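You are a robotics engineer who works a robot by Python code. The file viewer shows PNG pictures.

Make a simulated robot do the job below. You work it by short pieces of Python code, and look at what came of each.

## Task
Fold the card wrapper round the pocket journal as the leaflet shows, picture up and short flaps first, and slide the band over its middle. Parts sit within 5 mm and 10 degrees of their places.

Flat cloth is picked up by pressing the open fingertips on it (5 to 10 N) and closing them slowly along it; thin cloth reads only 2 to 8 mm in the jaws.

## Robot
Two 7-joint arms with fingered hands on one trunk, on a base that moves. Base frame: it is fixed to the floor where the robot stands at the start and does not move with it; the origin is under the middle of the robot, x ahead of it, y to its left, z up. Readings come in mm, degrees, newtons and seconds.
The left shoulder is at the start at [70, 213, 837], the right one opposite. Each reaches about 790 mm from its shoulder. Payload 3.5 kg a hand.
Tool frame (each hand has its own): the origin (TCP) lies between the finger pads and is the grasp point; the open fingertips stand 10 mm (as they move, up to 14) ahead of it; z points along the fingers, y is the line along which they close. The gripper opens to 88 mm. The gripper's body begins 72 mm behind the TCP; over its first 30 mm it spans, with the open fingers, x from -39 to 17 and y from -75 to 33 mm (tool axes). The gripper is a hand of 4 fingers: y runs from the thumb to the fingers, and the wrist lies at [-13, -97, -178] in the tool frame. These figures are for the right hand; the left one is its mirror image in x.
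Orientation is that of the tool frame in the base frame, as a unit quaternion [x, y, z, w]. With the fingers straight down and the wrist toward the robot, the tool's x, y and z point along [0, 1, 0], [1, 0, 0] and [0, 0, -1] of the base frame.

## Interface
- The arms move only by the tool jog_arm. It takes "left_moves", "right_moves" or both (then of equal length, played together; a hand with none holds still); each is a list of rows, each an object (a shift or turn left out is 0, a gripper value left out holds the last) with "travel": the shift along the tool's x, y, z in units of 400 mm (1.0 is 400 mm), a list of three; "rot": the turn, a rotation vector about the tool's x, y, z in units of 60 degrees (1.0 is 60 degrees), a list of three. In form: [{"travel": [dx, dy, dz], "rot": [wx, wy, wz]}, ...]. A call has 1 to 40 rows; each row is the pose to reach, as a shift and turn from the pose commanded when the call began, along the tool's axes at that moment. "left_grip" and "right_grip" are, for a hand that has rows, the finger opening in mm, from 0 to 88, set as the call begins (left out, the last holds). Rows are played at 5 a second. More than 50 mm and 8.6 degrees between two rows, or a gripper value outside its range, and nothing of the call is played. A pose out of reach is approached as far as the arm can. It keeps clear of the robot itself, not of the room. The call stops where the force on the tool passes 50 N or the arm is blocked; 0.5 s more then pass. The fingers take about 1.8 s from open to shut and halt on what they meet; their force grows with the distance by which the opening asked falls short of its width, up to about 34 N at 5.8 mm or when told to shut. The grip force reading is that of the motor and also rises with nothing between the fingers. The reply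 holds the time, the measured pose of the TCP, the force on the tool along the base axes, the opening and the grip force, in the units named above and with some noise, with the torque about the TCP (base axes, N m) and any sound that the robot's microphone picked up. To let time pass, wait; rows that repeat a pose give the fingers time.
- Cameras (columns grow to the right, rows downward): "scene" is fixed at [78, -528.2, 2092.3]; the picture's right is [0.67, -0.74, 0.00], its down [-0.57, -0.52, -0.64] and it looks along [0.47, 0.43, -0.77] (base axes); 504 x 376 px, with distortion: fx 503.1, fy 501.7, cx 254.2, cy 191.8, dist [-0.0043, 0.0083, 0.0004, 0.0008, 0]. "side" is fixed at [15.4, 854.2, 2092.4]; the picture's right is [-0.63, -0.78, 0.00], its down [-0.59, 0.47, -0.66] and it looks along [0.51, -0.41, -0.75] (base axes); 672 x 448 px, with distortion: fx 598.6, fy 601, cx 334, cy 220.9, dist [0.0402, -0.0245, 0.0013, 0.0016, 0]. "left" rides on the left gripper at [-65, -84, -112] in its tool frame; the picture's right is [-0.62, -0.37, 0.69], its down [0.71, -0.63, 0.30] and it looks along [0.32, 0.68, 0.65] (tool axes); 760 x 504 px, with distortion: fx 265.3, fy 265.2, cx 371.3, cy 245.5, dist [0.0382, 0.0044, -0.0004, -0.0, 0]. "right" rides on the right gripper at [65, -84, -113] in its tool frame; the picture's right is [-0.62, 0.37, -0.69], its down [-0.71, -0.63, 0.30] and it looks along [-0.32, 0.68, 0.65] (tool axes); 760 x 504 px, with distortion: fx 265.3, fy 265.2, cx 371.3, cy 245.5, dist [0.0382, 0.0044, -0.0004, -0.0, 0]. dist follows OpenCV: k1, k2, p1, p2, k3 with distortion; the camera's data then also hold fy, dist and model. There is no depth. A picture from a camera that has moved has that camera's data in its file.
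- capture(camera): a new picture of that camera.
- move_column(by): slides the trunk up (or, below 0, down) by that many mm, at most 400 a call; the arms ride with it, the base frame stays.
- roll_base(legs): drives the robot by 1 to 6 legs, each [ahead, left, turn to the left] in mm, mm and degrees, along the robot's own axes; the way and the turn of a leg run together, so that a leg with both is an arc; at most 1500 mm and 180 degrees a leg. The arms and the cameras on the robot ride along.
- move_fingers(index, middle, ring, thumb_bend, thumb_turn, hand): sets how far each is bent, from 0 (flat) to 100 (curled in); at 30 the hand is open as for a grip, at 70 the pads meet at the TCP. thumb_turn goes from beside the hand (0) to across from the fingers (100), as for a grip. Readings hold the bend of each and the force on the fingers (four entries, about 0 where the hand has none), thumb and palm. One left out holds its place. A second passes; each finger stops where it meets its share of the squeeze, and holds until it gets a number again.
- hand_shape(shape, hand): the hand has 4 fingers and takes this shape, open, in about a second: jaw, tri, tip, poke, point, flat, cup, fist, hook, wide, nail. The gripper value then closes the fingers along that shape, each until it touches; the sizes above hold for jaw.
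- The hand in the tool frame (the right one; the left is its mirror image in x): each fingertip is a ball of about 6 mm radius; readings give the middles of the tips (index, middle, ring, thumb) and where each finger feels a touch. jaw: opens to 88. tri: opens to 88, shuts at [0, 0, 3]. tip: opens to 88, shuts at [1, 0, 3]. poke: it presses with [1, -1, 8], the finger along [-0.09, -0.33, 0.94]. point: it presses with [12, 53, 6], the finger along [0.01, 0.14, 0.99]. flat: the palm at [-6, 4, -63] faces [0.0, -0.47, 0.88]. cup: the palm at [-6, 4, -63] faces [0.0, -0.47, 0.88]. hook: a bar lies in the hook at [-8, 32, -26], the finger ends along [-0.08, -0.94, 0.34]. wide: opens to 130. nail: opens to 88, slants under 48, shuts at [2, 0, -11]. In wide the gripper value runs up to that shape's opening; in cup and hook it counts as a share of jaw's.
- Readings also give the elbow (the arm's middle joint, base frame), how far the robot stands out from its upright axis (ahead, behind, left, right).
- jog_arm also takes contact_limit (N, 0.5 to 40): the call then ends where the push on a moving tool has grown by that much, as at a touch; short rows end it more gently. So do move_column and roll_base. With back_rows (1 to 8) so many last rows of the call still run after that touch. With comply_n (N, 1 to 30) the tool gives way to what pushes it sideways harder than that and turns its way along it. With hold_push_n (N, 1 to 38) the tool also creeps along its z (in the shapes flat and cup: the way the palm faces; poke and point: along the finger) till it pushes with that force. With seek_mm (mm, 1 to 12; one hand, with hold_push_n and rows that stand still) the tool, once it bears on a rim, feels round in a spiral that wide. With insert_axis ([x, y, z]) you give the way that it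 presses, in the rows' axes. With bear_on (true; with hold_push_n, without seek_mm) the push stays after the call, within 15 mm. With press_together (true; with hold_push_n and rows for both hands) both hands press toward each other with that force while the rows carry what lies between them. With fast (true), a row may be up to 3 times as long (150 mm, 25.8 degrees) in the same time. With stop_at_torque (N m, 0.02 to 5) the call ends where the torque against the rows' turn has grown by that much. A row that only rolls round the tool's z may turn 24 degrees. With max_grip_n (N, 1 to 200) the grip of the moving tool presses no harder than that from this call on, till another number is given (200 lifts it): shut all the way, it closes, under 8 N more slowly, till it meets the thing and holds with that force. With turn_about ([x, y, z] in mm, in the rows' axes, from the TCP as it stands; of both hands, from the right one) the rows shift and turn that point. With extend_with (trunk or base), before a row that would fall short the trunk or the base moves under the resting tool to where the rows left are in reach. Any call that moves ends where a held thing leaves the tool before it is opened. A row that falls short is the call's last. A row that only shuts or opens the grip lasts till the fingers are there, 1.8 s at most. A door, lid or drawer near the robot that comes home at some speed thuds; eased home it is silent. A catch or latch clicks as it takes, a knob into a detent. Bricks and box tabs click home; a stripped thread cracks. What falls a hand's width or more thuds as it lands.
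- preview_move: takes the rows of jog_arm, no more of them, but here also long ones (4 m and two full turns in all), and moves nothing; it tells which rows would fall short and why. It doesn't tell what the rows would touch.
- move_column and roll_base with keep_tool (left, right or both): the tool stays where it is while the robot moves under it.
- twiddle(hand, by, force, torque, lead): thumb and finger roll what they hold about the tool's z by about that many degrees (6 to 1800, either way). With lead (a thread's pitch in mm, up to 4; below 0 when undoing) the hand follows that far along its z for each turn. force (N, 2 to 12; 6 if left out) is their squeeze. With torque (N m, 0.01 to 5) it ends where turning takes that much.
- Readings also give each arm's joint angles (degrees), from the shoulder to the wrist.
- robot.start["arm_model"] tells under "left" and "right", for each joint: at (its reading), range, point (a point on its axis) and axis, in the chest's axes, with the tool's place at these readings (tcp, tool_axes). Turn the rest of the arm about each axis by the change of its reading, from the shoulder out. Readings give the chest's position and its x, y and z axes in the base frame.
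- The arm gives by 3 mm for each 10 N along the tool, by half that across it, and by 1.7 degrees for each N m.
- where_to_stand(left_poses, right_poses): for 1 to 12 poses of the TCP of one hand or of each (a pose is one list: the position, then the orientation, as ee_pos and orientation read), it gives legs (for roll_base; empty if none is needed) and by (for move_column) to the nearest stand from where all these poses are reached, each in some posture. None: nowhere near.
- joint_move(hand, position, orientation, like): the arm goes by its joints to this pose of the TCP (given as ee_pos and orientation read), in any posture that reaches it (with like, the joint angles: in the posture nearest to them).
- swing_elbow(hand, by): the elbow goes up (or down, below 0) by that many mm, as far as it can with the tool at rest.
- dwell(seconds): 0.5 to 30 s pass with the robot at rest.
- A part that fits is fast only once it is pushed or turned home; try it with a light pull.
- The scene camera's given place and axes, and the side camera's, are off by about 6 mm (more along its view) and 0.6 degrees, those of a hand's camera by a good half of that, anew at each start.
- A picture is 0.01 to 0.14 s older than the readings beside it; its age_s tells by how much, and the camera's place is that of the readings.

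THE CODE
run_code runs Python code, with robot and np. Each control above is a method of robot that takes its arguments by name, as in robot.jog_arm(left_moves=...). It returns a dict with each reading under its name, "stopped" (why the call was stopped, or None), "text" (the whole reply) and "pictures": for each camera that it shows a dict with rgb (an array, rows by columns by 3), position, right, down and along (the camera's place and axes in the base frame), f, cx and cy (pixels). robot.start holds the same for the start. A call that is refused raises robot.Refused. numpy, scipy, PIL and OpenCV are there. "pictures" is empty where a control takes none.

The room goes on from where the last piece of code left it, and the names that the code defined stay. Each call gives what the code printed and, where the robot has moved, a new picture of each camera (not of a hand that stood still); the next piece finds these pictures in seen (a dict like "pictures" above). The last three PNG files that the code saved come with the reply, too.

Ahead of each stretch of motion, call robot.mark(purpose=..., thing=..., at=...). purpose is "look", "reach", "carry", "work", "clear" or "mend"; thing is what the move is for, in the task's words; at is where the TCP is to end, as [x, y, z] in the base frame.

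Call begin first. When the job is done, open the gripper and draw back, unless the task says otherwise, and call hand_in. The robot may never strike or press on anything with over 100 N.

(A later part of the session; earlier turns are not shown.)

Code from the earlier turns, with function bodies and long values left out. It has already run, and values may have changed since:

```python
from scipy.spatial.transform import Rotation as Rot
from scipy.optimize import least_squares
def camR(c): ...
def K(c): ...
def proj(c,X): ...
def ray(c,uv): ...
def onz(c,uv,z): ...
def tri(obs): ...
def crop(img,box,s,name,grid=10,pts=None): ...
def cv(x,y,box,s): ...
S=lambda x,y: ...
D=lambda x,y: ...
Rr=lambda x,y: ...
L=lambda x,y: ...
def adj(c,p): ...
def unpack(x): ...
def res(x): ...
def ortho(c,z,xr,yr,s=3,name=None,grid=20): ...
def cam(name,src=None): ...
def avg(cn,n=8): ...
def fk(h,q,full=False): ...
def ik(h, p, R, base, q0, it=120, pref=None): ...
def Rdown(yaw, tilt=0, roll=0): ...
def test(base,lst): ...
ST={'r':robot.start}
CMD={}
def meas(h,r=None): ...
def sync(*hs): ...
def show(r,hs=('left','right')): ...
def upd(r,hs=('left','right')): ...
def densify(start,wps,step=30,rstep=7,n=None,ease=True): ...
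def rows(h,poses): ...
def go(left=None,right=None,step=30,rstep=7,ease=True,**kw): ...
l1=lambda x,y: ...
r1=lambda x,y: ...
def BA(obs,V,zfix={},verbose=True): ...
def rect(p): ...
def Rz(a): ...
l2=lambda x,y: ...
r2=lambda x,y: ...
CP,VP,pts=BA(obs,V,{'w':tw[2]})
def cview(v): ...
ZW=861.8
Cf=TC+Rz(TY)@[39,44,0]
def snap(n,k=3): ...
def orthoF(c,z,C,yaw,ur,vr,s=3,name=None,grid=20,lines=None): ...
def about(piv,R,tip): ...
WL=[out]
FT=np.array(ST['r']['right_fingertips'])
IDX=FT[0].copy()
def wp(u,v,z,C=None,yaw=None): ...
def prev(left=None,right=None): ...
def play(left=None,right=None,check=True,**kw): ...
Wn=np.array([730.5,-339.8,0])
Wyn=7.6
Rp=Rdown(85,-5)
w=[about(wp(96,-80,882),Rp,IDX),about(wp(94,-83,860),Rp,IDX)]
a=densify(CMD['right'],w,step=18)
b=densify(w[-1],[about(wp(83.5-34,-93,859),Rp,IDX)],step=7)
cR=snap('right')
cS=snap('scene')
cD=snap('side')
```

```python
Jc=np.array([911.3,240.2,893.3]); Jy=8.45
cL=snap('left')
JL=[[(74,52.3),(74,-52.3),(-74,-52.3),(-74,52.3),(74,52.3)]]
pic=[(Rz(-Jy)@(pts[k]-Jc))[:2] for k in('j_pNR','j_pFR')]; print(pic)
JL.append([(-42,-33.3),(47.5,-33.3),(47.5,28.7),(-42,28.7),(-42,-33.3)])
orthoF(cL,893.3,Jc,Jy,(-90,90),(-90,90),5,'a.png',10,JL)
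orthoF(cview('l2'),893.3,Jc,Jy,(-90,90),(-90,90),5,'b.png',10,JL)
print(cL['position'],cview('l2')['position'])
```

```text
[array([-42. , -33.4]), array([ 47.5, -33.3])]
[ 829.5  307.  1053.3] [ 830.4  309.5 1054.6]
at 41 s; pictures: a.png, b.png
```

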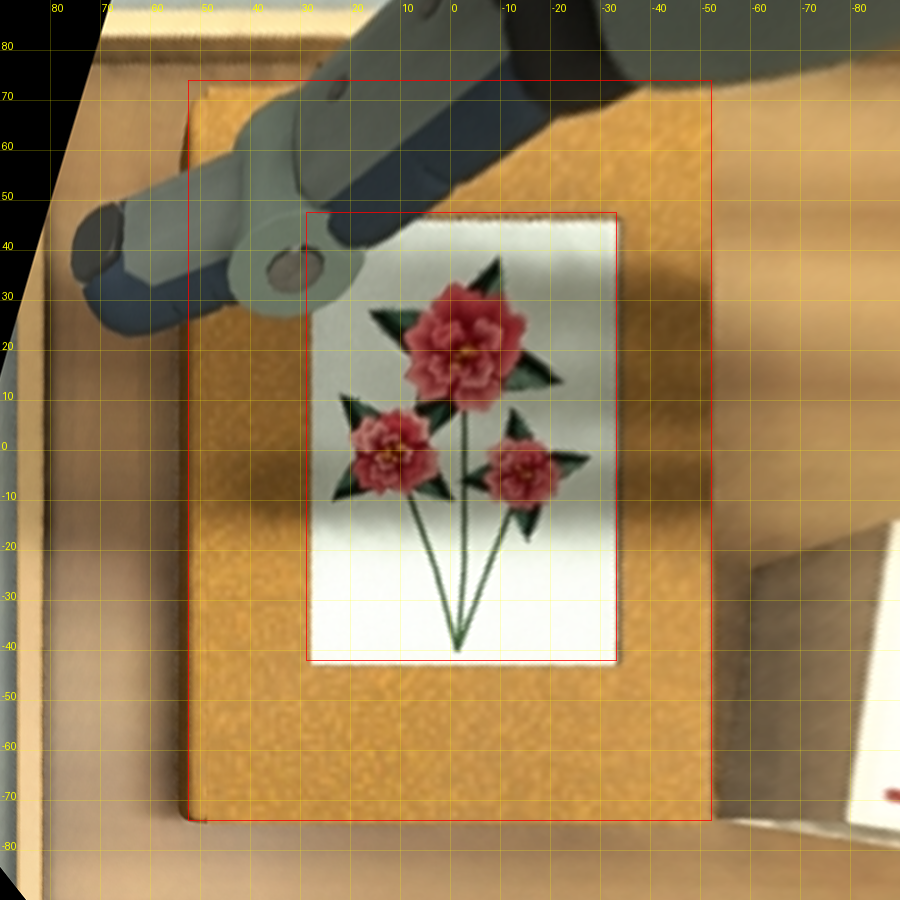

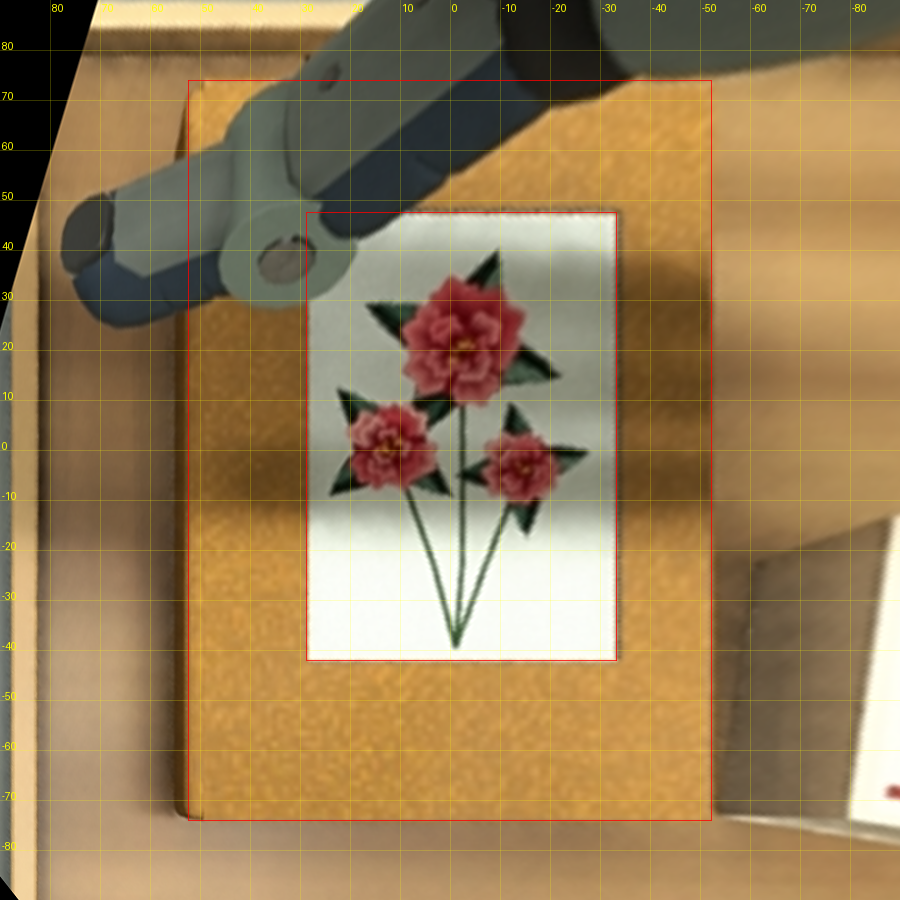

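```python
RJ=Rdown(Jy-90); pJ=np.array([910.8,239.9,0])-RJ@[7,0,0]; pJ[2]=883
p,R=CMD['right']
robot.mark(purpose='reach',thing='pocket journal',at=pJ.round().tolist())
wl=[(np.r_[pJ[:2],912],RJ),(pJ,RJ)]
wr=[(p+[6,-3,12],R),(p+[-5,-8,45],R),(np.array([720,-520,915.]),Rdown(80,-5))]
r=go(left=wl,right=wr,step=16,left_grip=123)
print(r['left_fingertips'],CMD['left'][0])
def camclear(h,q):
    t,Rt,pp,ax=fk(h,q,True); c=t+Rt@[65 if h=='right' else -65,-84,-113]
    a,b=pp[3],pp[4]; s=np.clip((c-a)@(b-a)/((b-a)@(b-a)),0,1.0); return np.linalg.norm(c-a-s*(b-a))
print(camclear('right',[140,42,-10,58,-63,-81,-53]),camclear('right',[101,48,-5,40,-64,-68,-75]),camclear('left',[133,29,23,51,-7,-84,-79]))
```

```text
t 43.6 stopped None base [325.9, -29.7, -0.3] chest [328.4, -29.9, 1139.6]
  left [904.0, 240.3, 886.2] F [0.6, 0.3, 0.2] M [-0.03, -0.02, 0.02] w 123.7 g 0.0 ff [0.0, 0.0, 0.1, 0.0, 0.0, 0.0] q [112.  32.  17.  62. -16. -56. -91.]
  right [720.2, -520.9, 917.1] F [0.1, 0.1, -0.1] M [-0.01, 0.04, 0.01] w 80.7 g 0.1 ff [0.0, 0.0, 0.1, 0.0, 0.0, 0.0] q [128.  41. -44.  69. -72. -53. -80.]
[[-5.2, 67.6, -9.3], [9.1, 67.2, -8.1], [23.8, 67.9, -12.3], [0.2, -67.2, -9.9]] [903.9 238.9 883. ]
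69.4188664036196 88.3110860076809 68.4111727996978
at 44 s; pictures: scene, right, left, side
```

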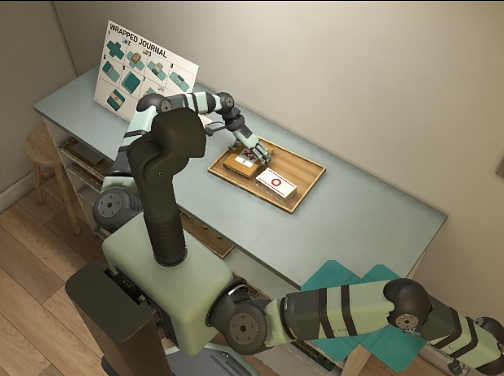

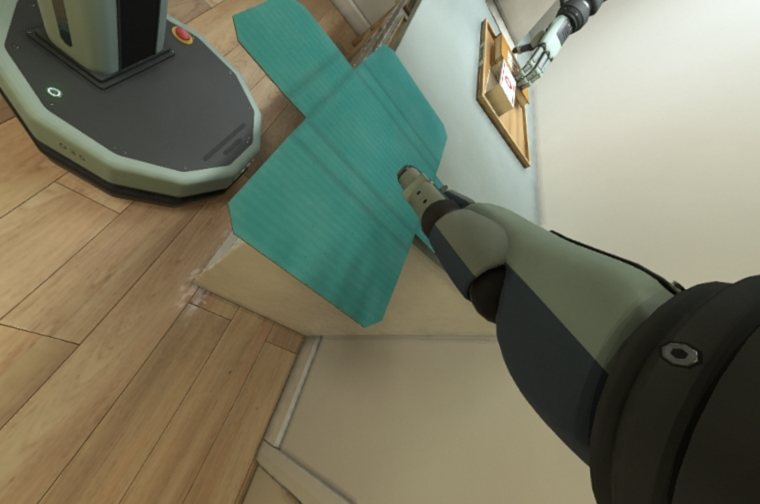

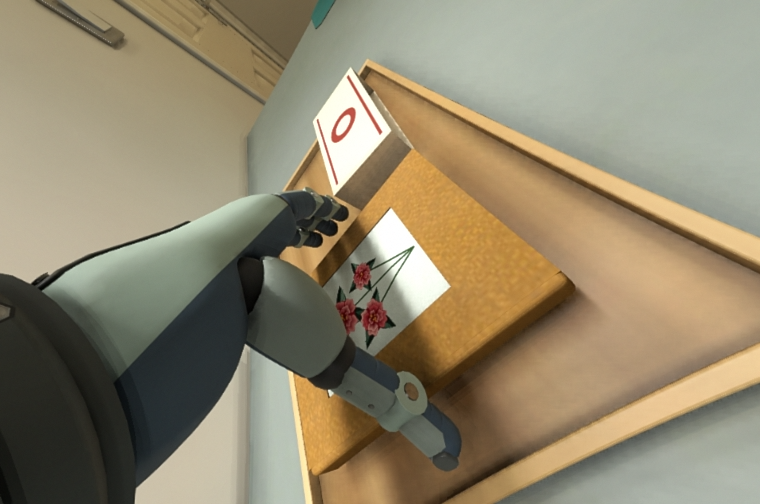

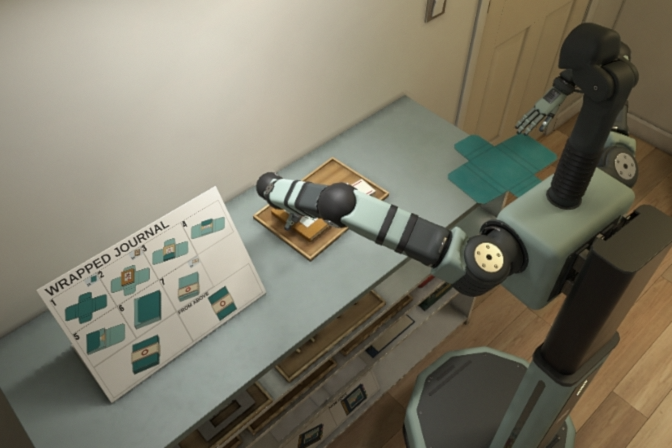

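```python
sync('left'); pJ[2]=882.3
r=play(left=[(pJ,RJ)]*2)
r=play(left=[(pJ,RJ)],left_grip=60,max_grip_n=16)
print(r['left_fingertips'],r.get('left_touch'))
ff=r['left_finger forces']
if ff[4]>4 and sum(ff[:3])>4:
    robot.mark(purpose='carry',thing='pocket journal',at=[895,225,945])
    r=go(left=[(pJ+[0,0,18],RJ),(np.array([895,225,945.]),Rdown(-84))],step=14)
    print(r['left_fingertips'],r.get('left_touch'))
```

```text
t 44.3 stopped None base [325.9, -29.7, -0.3] chest [328.5, -29.9, 1139.6]
  left [902.7, 239.5, 880.4] F [0.0, 0.6, -0.3] M [0.03, 0.03, -0.01] w 123.7 g 0.0 ff [0.1, 0.0, 0.0, 0.1, 0.0, 0.1] q [111.  32.  17.  62. -16. -56. -91.]
t 45.8 stopped None base [325.9, -29.6, -0.3] chest [328.2, -30.1, 1139.6]
  left [903.8, 239.1, 883.1] F [0.1, 1.1, 2.4] M [-0.01, 0.03, -0.04] w 102.3 g 16.6 ff [9.8, 4.5, 2.2, 0.0, 17.4, 0.0] q [111.  32.  17.  62. -16. -57. -90.]
  > left_touch: [[-5.9, 50.7, -10.0], [8.5, 51.2, 0.0], [22.6, 50.9, -6.3], [0.2, -53.7, -10.1]]
[[-5.7, 56.1, -2.4], [9.4, 55.0, -0.6], [23.5, 54.7, -2.8], [-0.4, -58.4, -2.7]] [[-5.9, 50.7, -10.0], [8.5, 51.2, 0.0], [22.6, 50.9, -6.3], [0.2, -53.7, -10.1]]
t 47.6 stopped None base [325.9, -29.7, -0.3] chest [328.8, -29.9, 1139.5]
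  left [894.7, 225.0, 945.2] F [-0.7, -0.5, -2.1] M [0.01, 0.02, 0.0] w 100.9 g 16.2 ff [10.6, 5.3, 1.0, 0.0, 17.0, 0.0] q [122.  31.  15.  68. -15. -60. -88.]
  > left_touch: [[-6.4, 50.7, -8.2], [8.8, 50.8, 1.1], [23.4, 51.3, -4.9], [-0.2, -53.5, -9.4]]
[[-5.7, 56.1, -2.4], [9.0, 55.0, 1.5], [23.0, 55.7, -3.7], [0.7, -57.9, -2.8]] [[-6.4, 50.7, -8.2], [8.8, 50.8, 1.1], [23.4, 51.3, -4.9], [-0.2, -53.5, -9.4]]
at 48 s; pictures: scene, left, side
```

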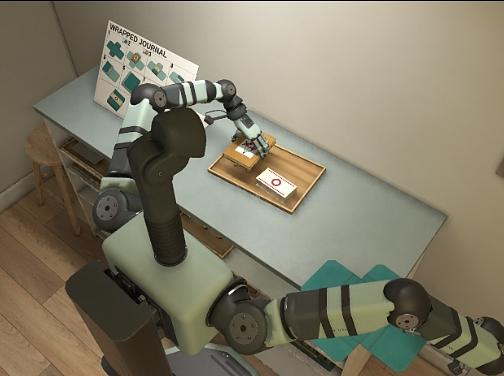

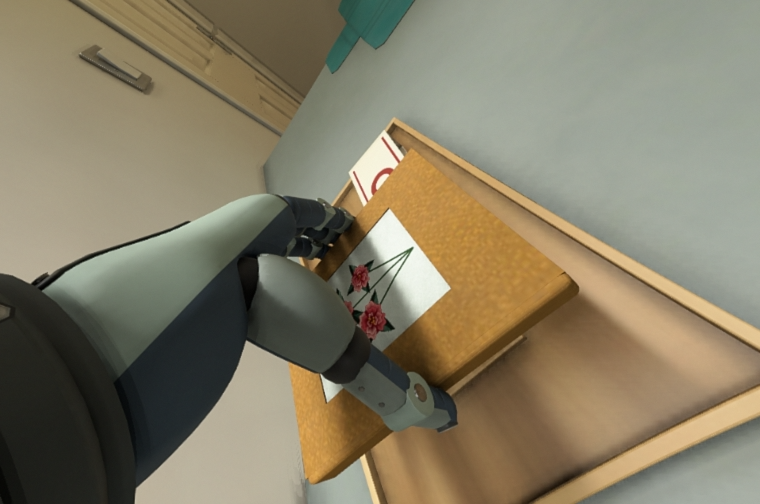

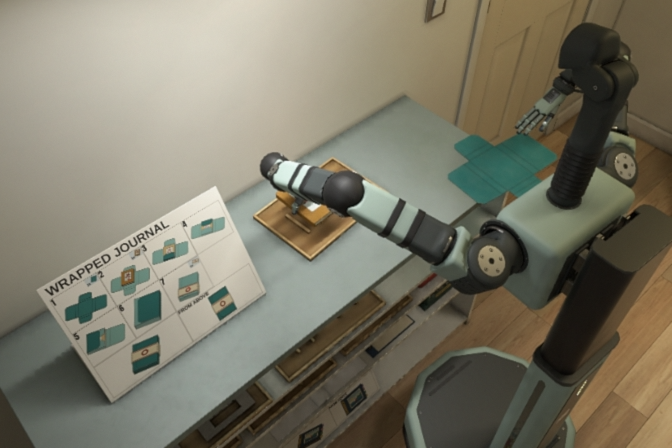

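```python
Wn=np.array([712.9,-337.5,0]); Wyn=-2.3
IDL=IDX*[-1,1,1]; RING=FT[2]
def test(base,lst,q0=None):
    s=''
    for n,h,p,R in lst:
        q,e,m,el=ik(h,p,R,base,ST['r'][h+'_joint angles'],it=45)
        s+='%s:%s/%d/%d  '%(n,'ok' if e<2 else 'E%d'%e,m,camclear(h,q))
    print(base,s)
lst=[('jp','left',wp(-7,0,870),Rdown(-92)),
 ('N0','right',*about(wp(-133,-30,845),Rdown(75,-5),RING)),('N1','right',*about(wp(-40,-20,888),Rdown(75,-5),RING)),
 ('F0','right',*about(wp(125,-42,845),Rdown(80,-8),IDX)),('F1','right',*about(wp(40,-20,888),Rdown(80,-8),IDX)),
 ('L0','left',*about(wp(-65,120,845),Rdown(-15,-8),IDL)),('L1','left',*about(wp(-25,5,890),Rdown(-30,-8),IDL)),
 ('R0','right',*about(wp(-50,-130,845),Rdown(30,-8),IDX)),('R1','right',*about(wp(50,0,892),Rdown(90,-8),IDX)),
 ('band','left',np.array([872,96,880]),Rdown(-90)),('b0','left',wp(-125,0,876),Rdown(-92))]
for b in [(260,-345,0,1140),(260,-345,0,1200),(230,-380,0,1140),(260,-300,0,1140),(260,-260,-10,1140),(290,-230,-15,1160),(240,-430,10,1140)]: test(b,lst)
```

```text
(260, -345, 0, 1140) jp:ok/36/139  N0:E22/1/167  N1:ok/14/156  F0:ok/25/126  F1:ok/26/137  L0:E74/1/161  L1:ok/7/161  R0:E12/1/169  R1:ok/23/127  band:E75/19/89  b0:ok/15/154  
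(260, -345, 0, 1200) jp:ok/33/142  N0:ok/7/168  N1:ok/19/160  F0:ok/25/128  F1:ok/26/141  L0:ok/3/164  L1:ok/12/163  R0:ok/7/171  R1:ok/23/132  band:E88/17/94  b0:ok/20/157  
(230, -380, 0, 1140) jp:ok/37/133  N0:ok/6/166  N1:ok/22/154  F0:ok/22/120  F1:ok/23/133  L0:ok/1/166  L1:ok/11/162  R0:ok/6/166  R1:ok/20/123  band:E132/17/88  b0:ok/19/149  
(260, -300, 0, 1140) jp:ok/31/140  N0:E35/1/164  N1:ok/13/153  F0:ok/30/124  F1:ok/28/136  L0:E45/1/152  L1:ok/12/159  R0:ok/1/169  R1:ok/26/126  band:E46/15/86  b0:ok/19/155  
(260, -260, -10, 1140) jp:ok/37/145  N0:ok/6/159  N1:ok/22/147  F0:ok/25/110  F1:ok/24/128  L0:E101/1/139  L1:ok/9/156  R0:ok/10/165  R1:ok/21/117  band:ok/23/81  b0:ok/15/160  
(290, -230, -15, 1160) jp:ok/34/153  N0:ok/7/158  N1:ok/22/148  F0:ok/23/111  F1:ok/24/129  L0:E122/1/123  L1:ok/6/151  R0:ok/12/165  R1:ok/20/119  band:ok/49/96  b0:ok/12/165  
(240, -430, 10, 1140) jp:ok/32/127  N0:ok/1/170  N1:ok/15/159  F0:ok/27/132  F1:ok/27/141  L0:ok/7/167  L1:ok/15/162  R0:E23/1/164  R1:ok/24/132  band:E174/19/91  b0:ok/24/143
at 48 s; pictures: none, as the robot has not moved
```

```python
lst[5]=('L0','left',*about(wp(-65,120,845),Rdown(-30,-8),IDL))
lst[1]=('N0','right',*about(wp(-133,-30,845),Rdown(85,-5),RING))
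lst[7]=('R0','right',*about(wp(-20,-130,845),Rdown(60,-8),IDX))
for b in [(240,-340,0,1210),(235,-370,0,1220),(250,-300,0,1220),(260,-250,-5,1200),(270,-240,-5,1220),(230,-310,-5,1200)]: test(b,lst)
```

```text
(240, -340, 0, 1210) jp:ok/32/140  N0:ok/16/162  N1:ok/24/158  F0:ok/26/123  F1:ok/26/139  L0:ok/11/171  L1:ok/17/164  R0:ok/32/158  R1:ok/22/129  band:E108/17/95  b0:ok/25/156  
(235, -370, 0, 1220) jp:ok/34/139  N0:ok/19/163  N1:ok/27/159  F0:ok/23/121  F1:ok/24/139  L0:ok/13/171  L1:ok/16/166  R0:ok/32/159  R1:ok/20/128  band:E134/18/97  b0:ok/26/154  
(250, -300, 0, 1220) jp:ok/28/142  N0:ok/15/161  N1:ok/22/158  F0:ok/30/124  F1:ok/28/140  L0:ok/11/171  L1:ok/20/163  R0:ok/33/157  R1:ok/25/130  band:E75/15/95  b0:ok/28/158  
(260, -250, -5, 1200) jp:ok/29/146  N0:ok/15/157  N1:ok/23/153  F0:ok/31/117  F1:ok/28/135  L0:ok/5/165  L1:ok/19/158  R0:ok/37/152  R1:ok/25/125  band:E17/15/92  b0:ok/26/161  
(270, -240, -5, 1220) jp:ok/28/148  N0:ok/17/157  N1:ok/23/154  F0:ok/32/119  F1:ok/29/137  L0:ok/8/164  L1:ok/21/158  R0:ok/38/152  R1:ok/26/128  band:E7/3/89  b0:ok/27/162  
(230, -310, -5, 1200) jp:ok/34/141  N0:ok/19/158  N1:ok/29/153  F0:ok/25/106  F1:ok/23/132  L0:ok/8/171  L1:ok/16/162  R0:ok/32/153  R1:ok/20/121  band:E86/17/94  b0:ok/25/157
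at 48 s; pictures: none, as the robot has not moved
```

```python
lst[5]=('L0','left',*about(wp(-65,120,845),Rdown(-38,-8),IDL))
test((278,-222,-5,1210),lst)
robot.mark(purpose='carry',thing='pocket journal',at=wp(-7,0,900).round().tolist())
r=upd(robot.roll_base(legs=[[-40,-194,-4.7]],keep_tool='right'))
r=upd(robot.move_column(by=70,keep_tool='both')); sync()
print(r['left_touch'])
```

```text
(278, -222, -5, 1210) jp:ok/26/148  N0:ok/15/156  N1:ok/21/153  F0:ok/33/120  F1:ok/30/137  L0:ok/7/168  L1:ok/20/157  R0:ok/37/151  R1:ok/28/128  band:ok/27/88  b0:ok/28/163  
t 52.3 stopped None base [275.7, -219.4, -4.7] chest [280.5, -220.9, 1141.4]
  left [866.3, -12.8, 944.4] F [0.2, 0.6, -1.7] M [-0.02, 0.02, 0.03] w 99.8 g 16.0 ff [8.0, 5.8, 1.5, 0.0, 15.2, 0.1] q [122.  31.  15.  68. -15. -59. -88.]
  right [720.5, -518.9, 916.5] F [-0.1, 0.4, 0.5] M [0.03, 0.0, 0.01] w 80.7 g 0.0 ff [0.0, 0.1, 0.1, 0.1, 0.0, 0.1] q [129.   7. -31.  95. -61. -31. -76.]
  > left_touch: [[-5.2, 51.3, -9.2], [10.7, 51.4, 1.0], [23.5, 51.0, -5.6], [-0.3, -53.4, -9.2]]
t 54.1 stopped None base [275.7, -219.3, -4.7] chest [282.0, -220.2, 1210.5]
  left [864.9, -12.5, 943.7] F [0.0, -0.3, -2.0] M [-0.01, -0.02, 0.0] w 100.5 g 16.2 ff [7.1, 5.8, 3.0, 0.1, 15.6, 0.0] q [112.  30.  16.  65. -17. -54. -91.]
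  right [720.5, -518.2, 915.5] F [0.1, -0.4, 0.7] M [0.02, 0.03, -0.05] w 80.7 g 0.1 ff [0.0, 0.0, 0.1, 0.1, 0.2, 0.1] q [118.   8. -28.  92. -58. -25. -80.]
  > left_touch: [[-4.6, 51.3, -9.1], [8.6, 51.2, 0.8], [22.8, 49.6, -4.3], [0.5, -54.2, -9.6]]
[[-4.6, 51.3, -9.1], [8.6, 51.2, 0.8], [22.8, 49.6, -4.3], [0.5, -54.2, -9.6]]
at 54 s; pictures: scene, left, side
```

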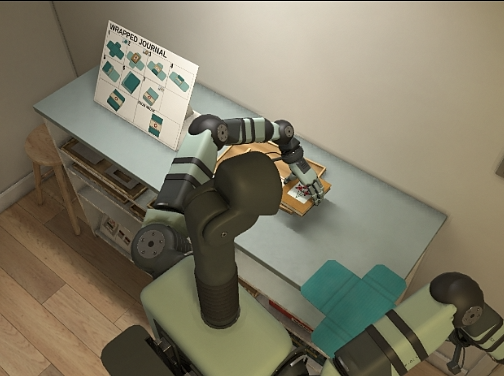

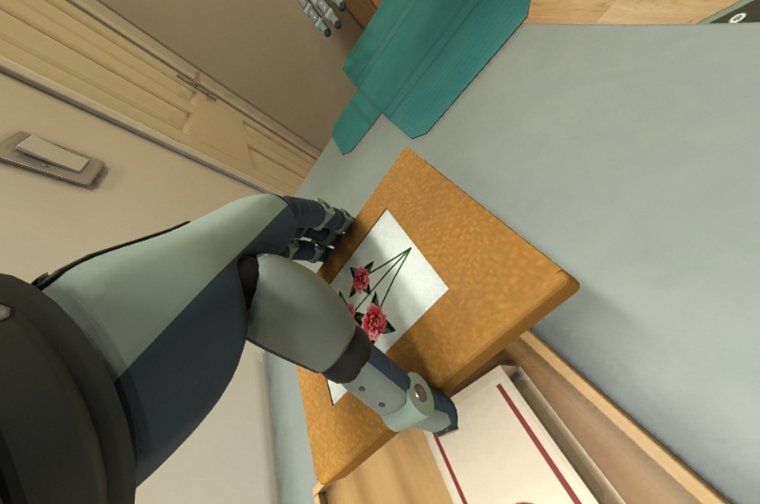

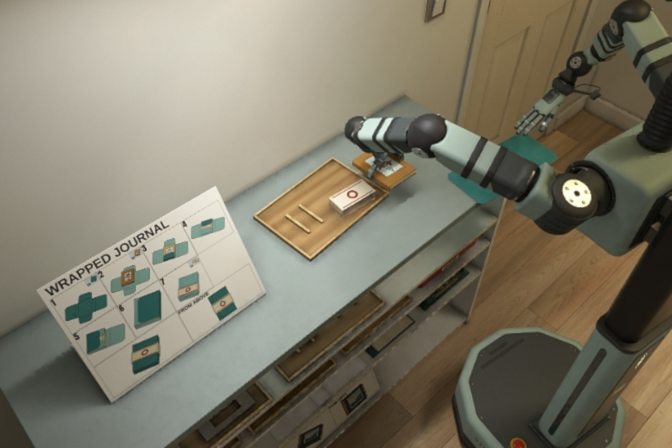

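```python
cL=snap('left'); cR=snap('right')
crop(cL['rgb'],(290,130,600,504),3.5,'a.png',20)
orthoF(cR,ZW,Wn,Wyn,(-170,170),(-190,170),3.5,'b.png',20,WL)
orthoF(cL,ZW,Wn,Wyn,(-170,170),(-190,170),3,'c.png',20,WL)
```

```text
at 54 s; pictures: a.png, b.png, c.png
```

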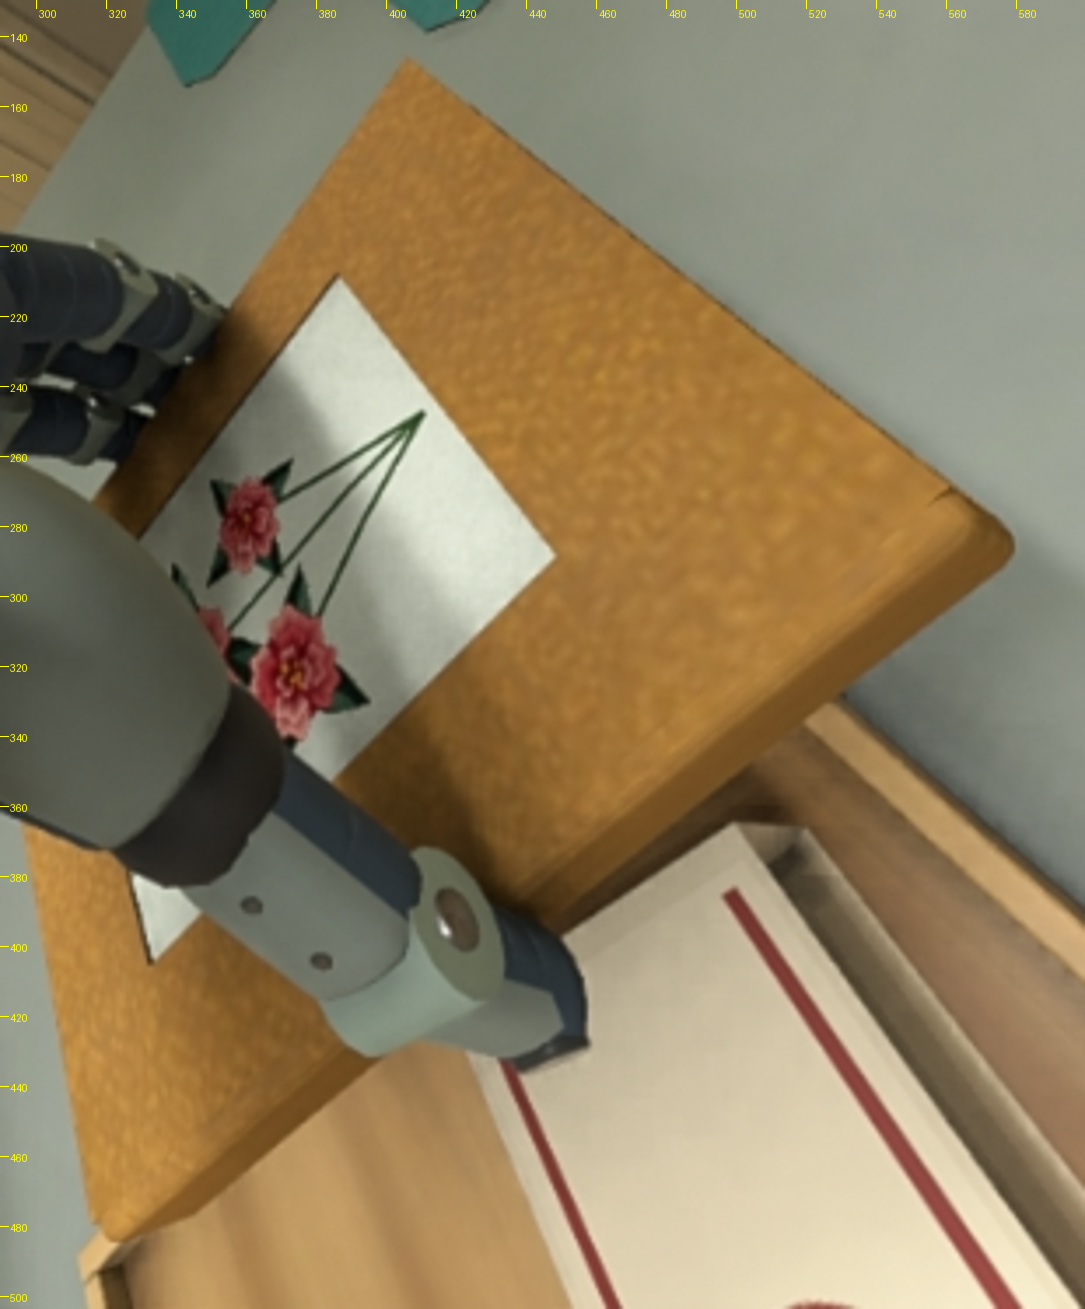

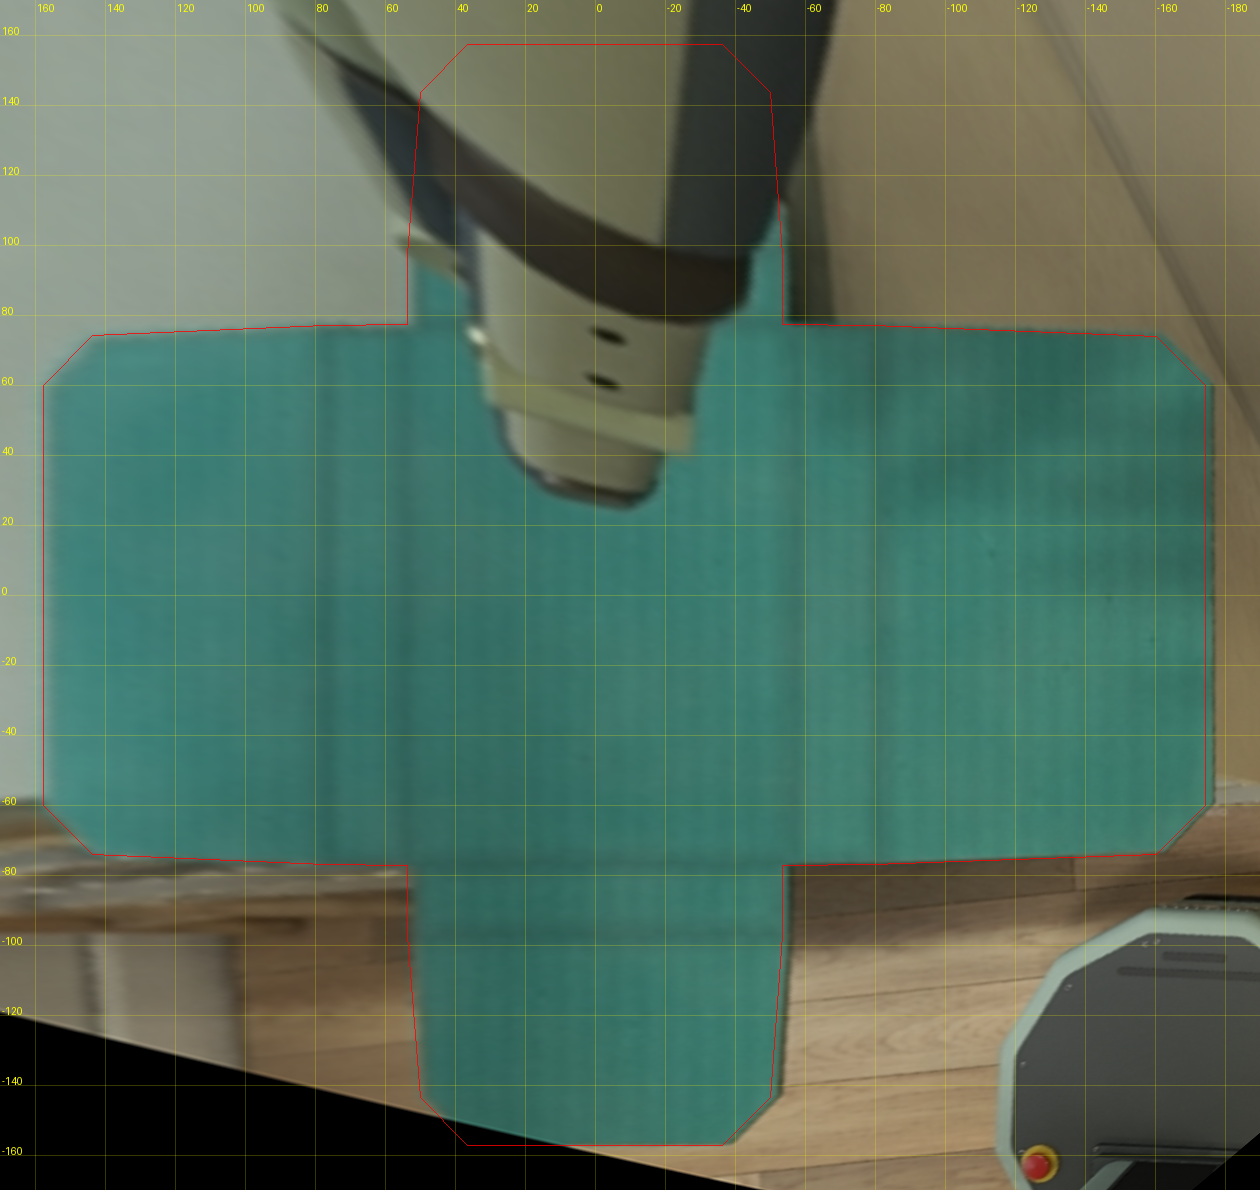

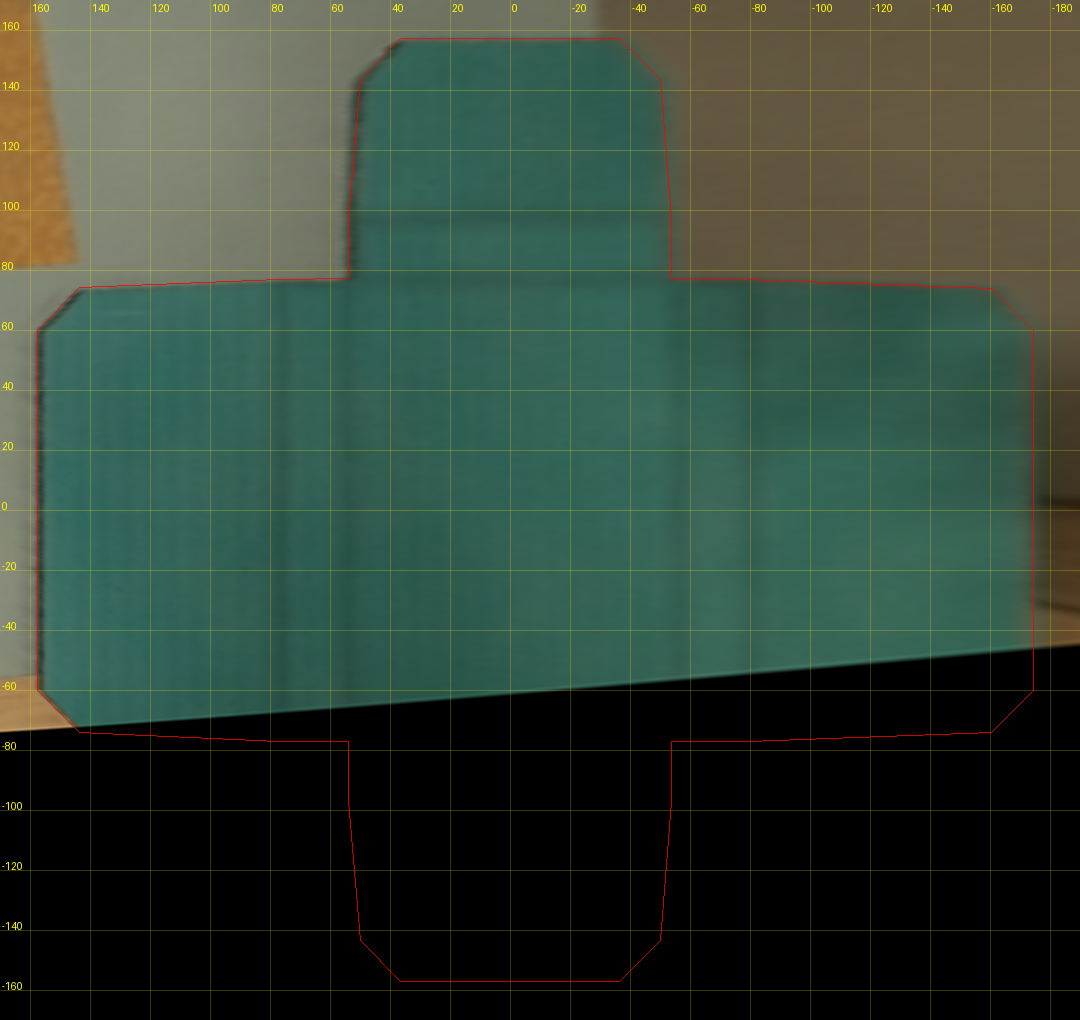

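```python
Wn=np.array([712.8,-338.7,0])
def pnp(obsl,p0,R0,w=None):
    def f(x):
        R=Rot.from_rotvec(np.radians(x[3:])).as_matrix()@R0
        return np.concatenate([(proj(c,np.array(X)@R.T+p0+x[:3])-np.array(uv)).ravel() for c,X,uv in obsl])
    s=least_squares(f,np.zeros(6)); R=Rot.from_rotvec(np.radians(s.x[3:])).as_matrix()@R0
    print('pnp resid',np.round(s.fun,1)); return p0+s.x[:3],R
q=lambda x,y:cv(x,y,(290,130),3.5)
JP=[(-42,-33.3,0),(-42.2,28.6,0),(47.5,28.6,0),(-74,-52.3,0),(-73.6,48.7,0)]
uv=[q(340,277),q(556,555),q(152,962),q(408,58),q(950,488)]
pl,Rl=meas('left')
pj,Rj=pnp([(cL,JP,uv)],pl+[7,0,9],Rz(0))
print(pj,Rot.from_matrix(Rj).as_euler('xyz',degrees=True))
JinT=(Rl.T@(pj-pl),Rl.T@Rj); print(JinT[0],Rot.from_matrix(Rdown(-90)@JinT[1]).as_euler('xyz',degrees=True))
def hand_for(pj,Rj,inT):
    R=Rj@inT[1].T; return (pj-R@inT[0],R)
tgt=hand_for(wp(0,0,ZW+18+12),Rz(Wyn),JinT); print(tgt[0])
pm=(CMD['left'][0]*0.3+tgt[0]*0.7); pm[2]=925
r=go(left=[(pm,tgt[1]),tgt],step=30)
cL=snap('left'); cR=snap('right')
crop(cL['rgb'],(270,0,760,504),2.5,'a.png',20)
orthoF(cL,ZW,Wn,Wyn,(-170,100),(-100,170),4,'b.png',10,WL)
crop(cR['rgb'],(220,0,480,330),4,'c.png',20)
```

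```text
pnp resid [-0.  -1.   1.7  0.6 -0.2  0.9  0.6 -0.7 -1.5 -0.1]
[872.2 -10.8 952. ] [-0.1  3.4  2. ]
[ 7.3 -1.5 -8.4] [-0.1  3.3  0.6]
[ 705.9 -339.9  883. ]
t 57.6 stopped None base [275.7, -219.3, -4.7] chest [281.1, -221.7, 1212.2]
  left [705.4, -341.4, 883.8] F [-0.7, -0.7, -1.9] M [-0.02, 0.0, 0.0] w 99.9 g 15.9 ff [6.3, 6.1, 3.2, 0.0, 15.2, 0.0] q [111.  -4.  33.  95.  -6.  -6. -76.]
  > left_touch: [[-5.0, 50.9, -9.0], [8.8, 49.8, 1.4], [23.0, 49.0, -4.5], [0.7, -53.7, -8.4]]
at 58 s; pictures: scene, left, side, a.png, b.png, c.png
```

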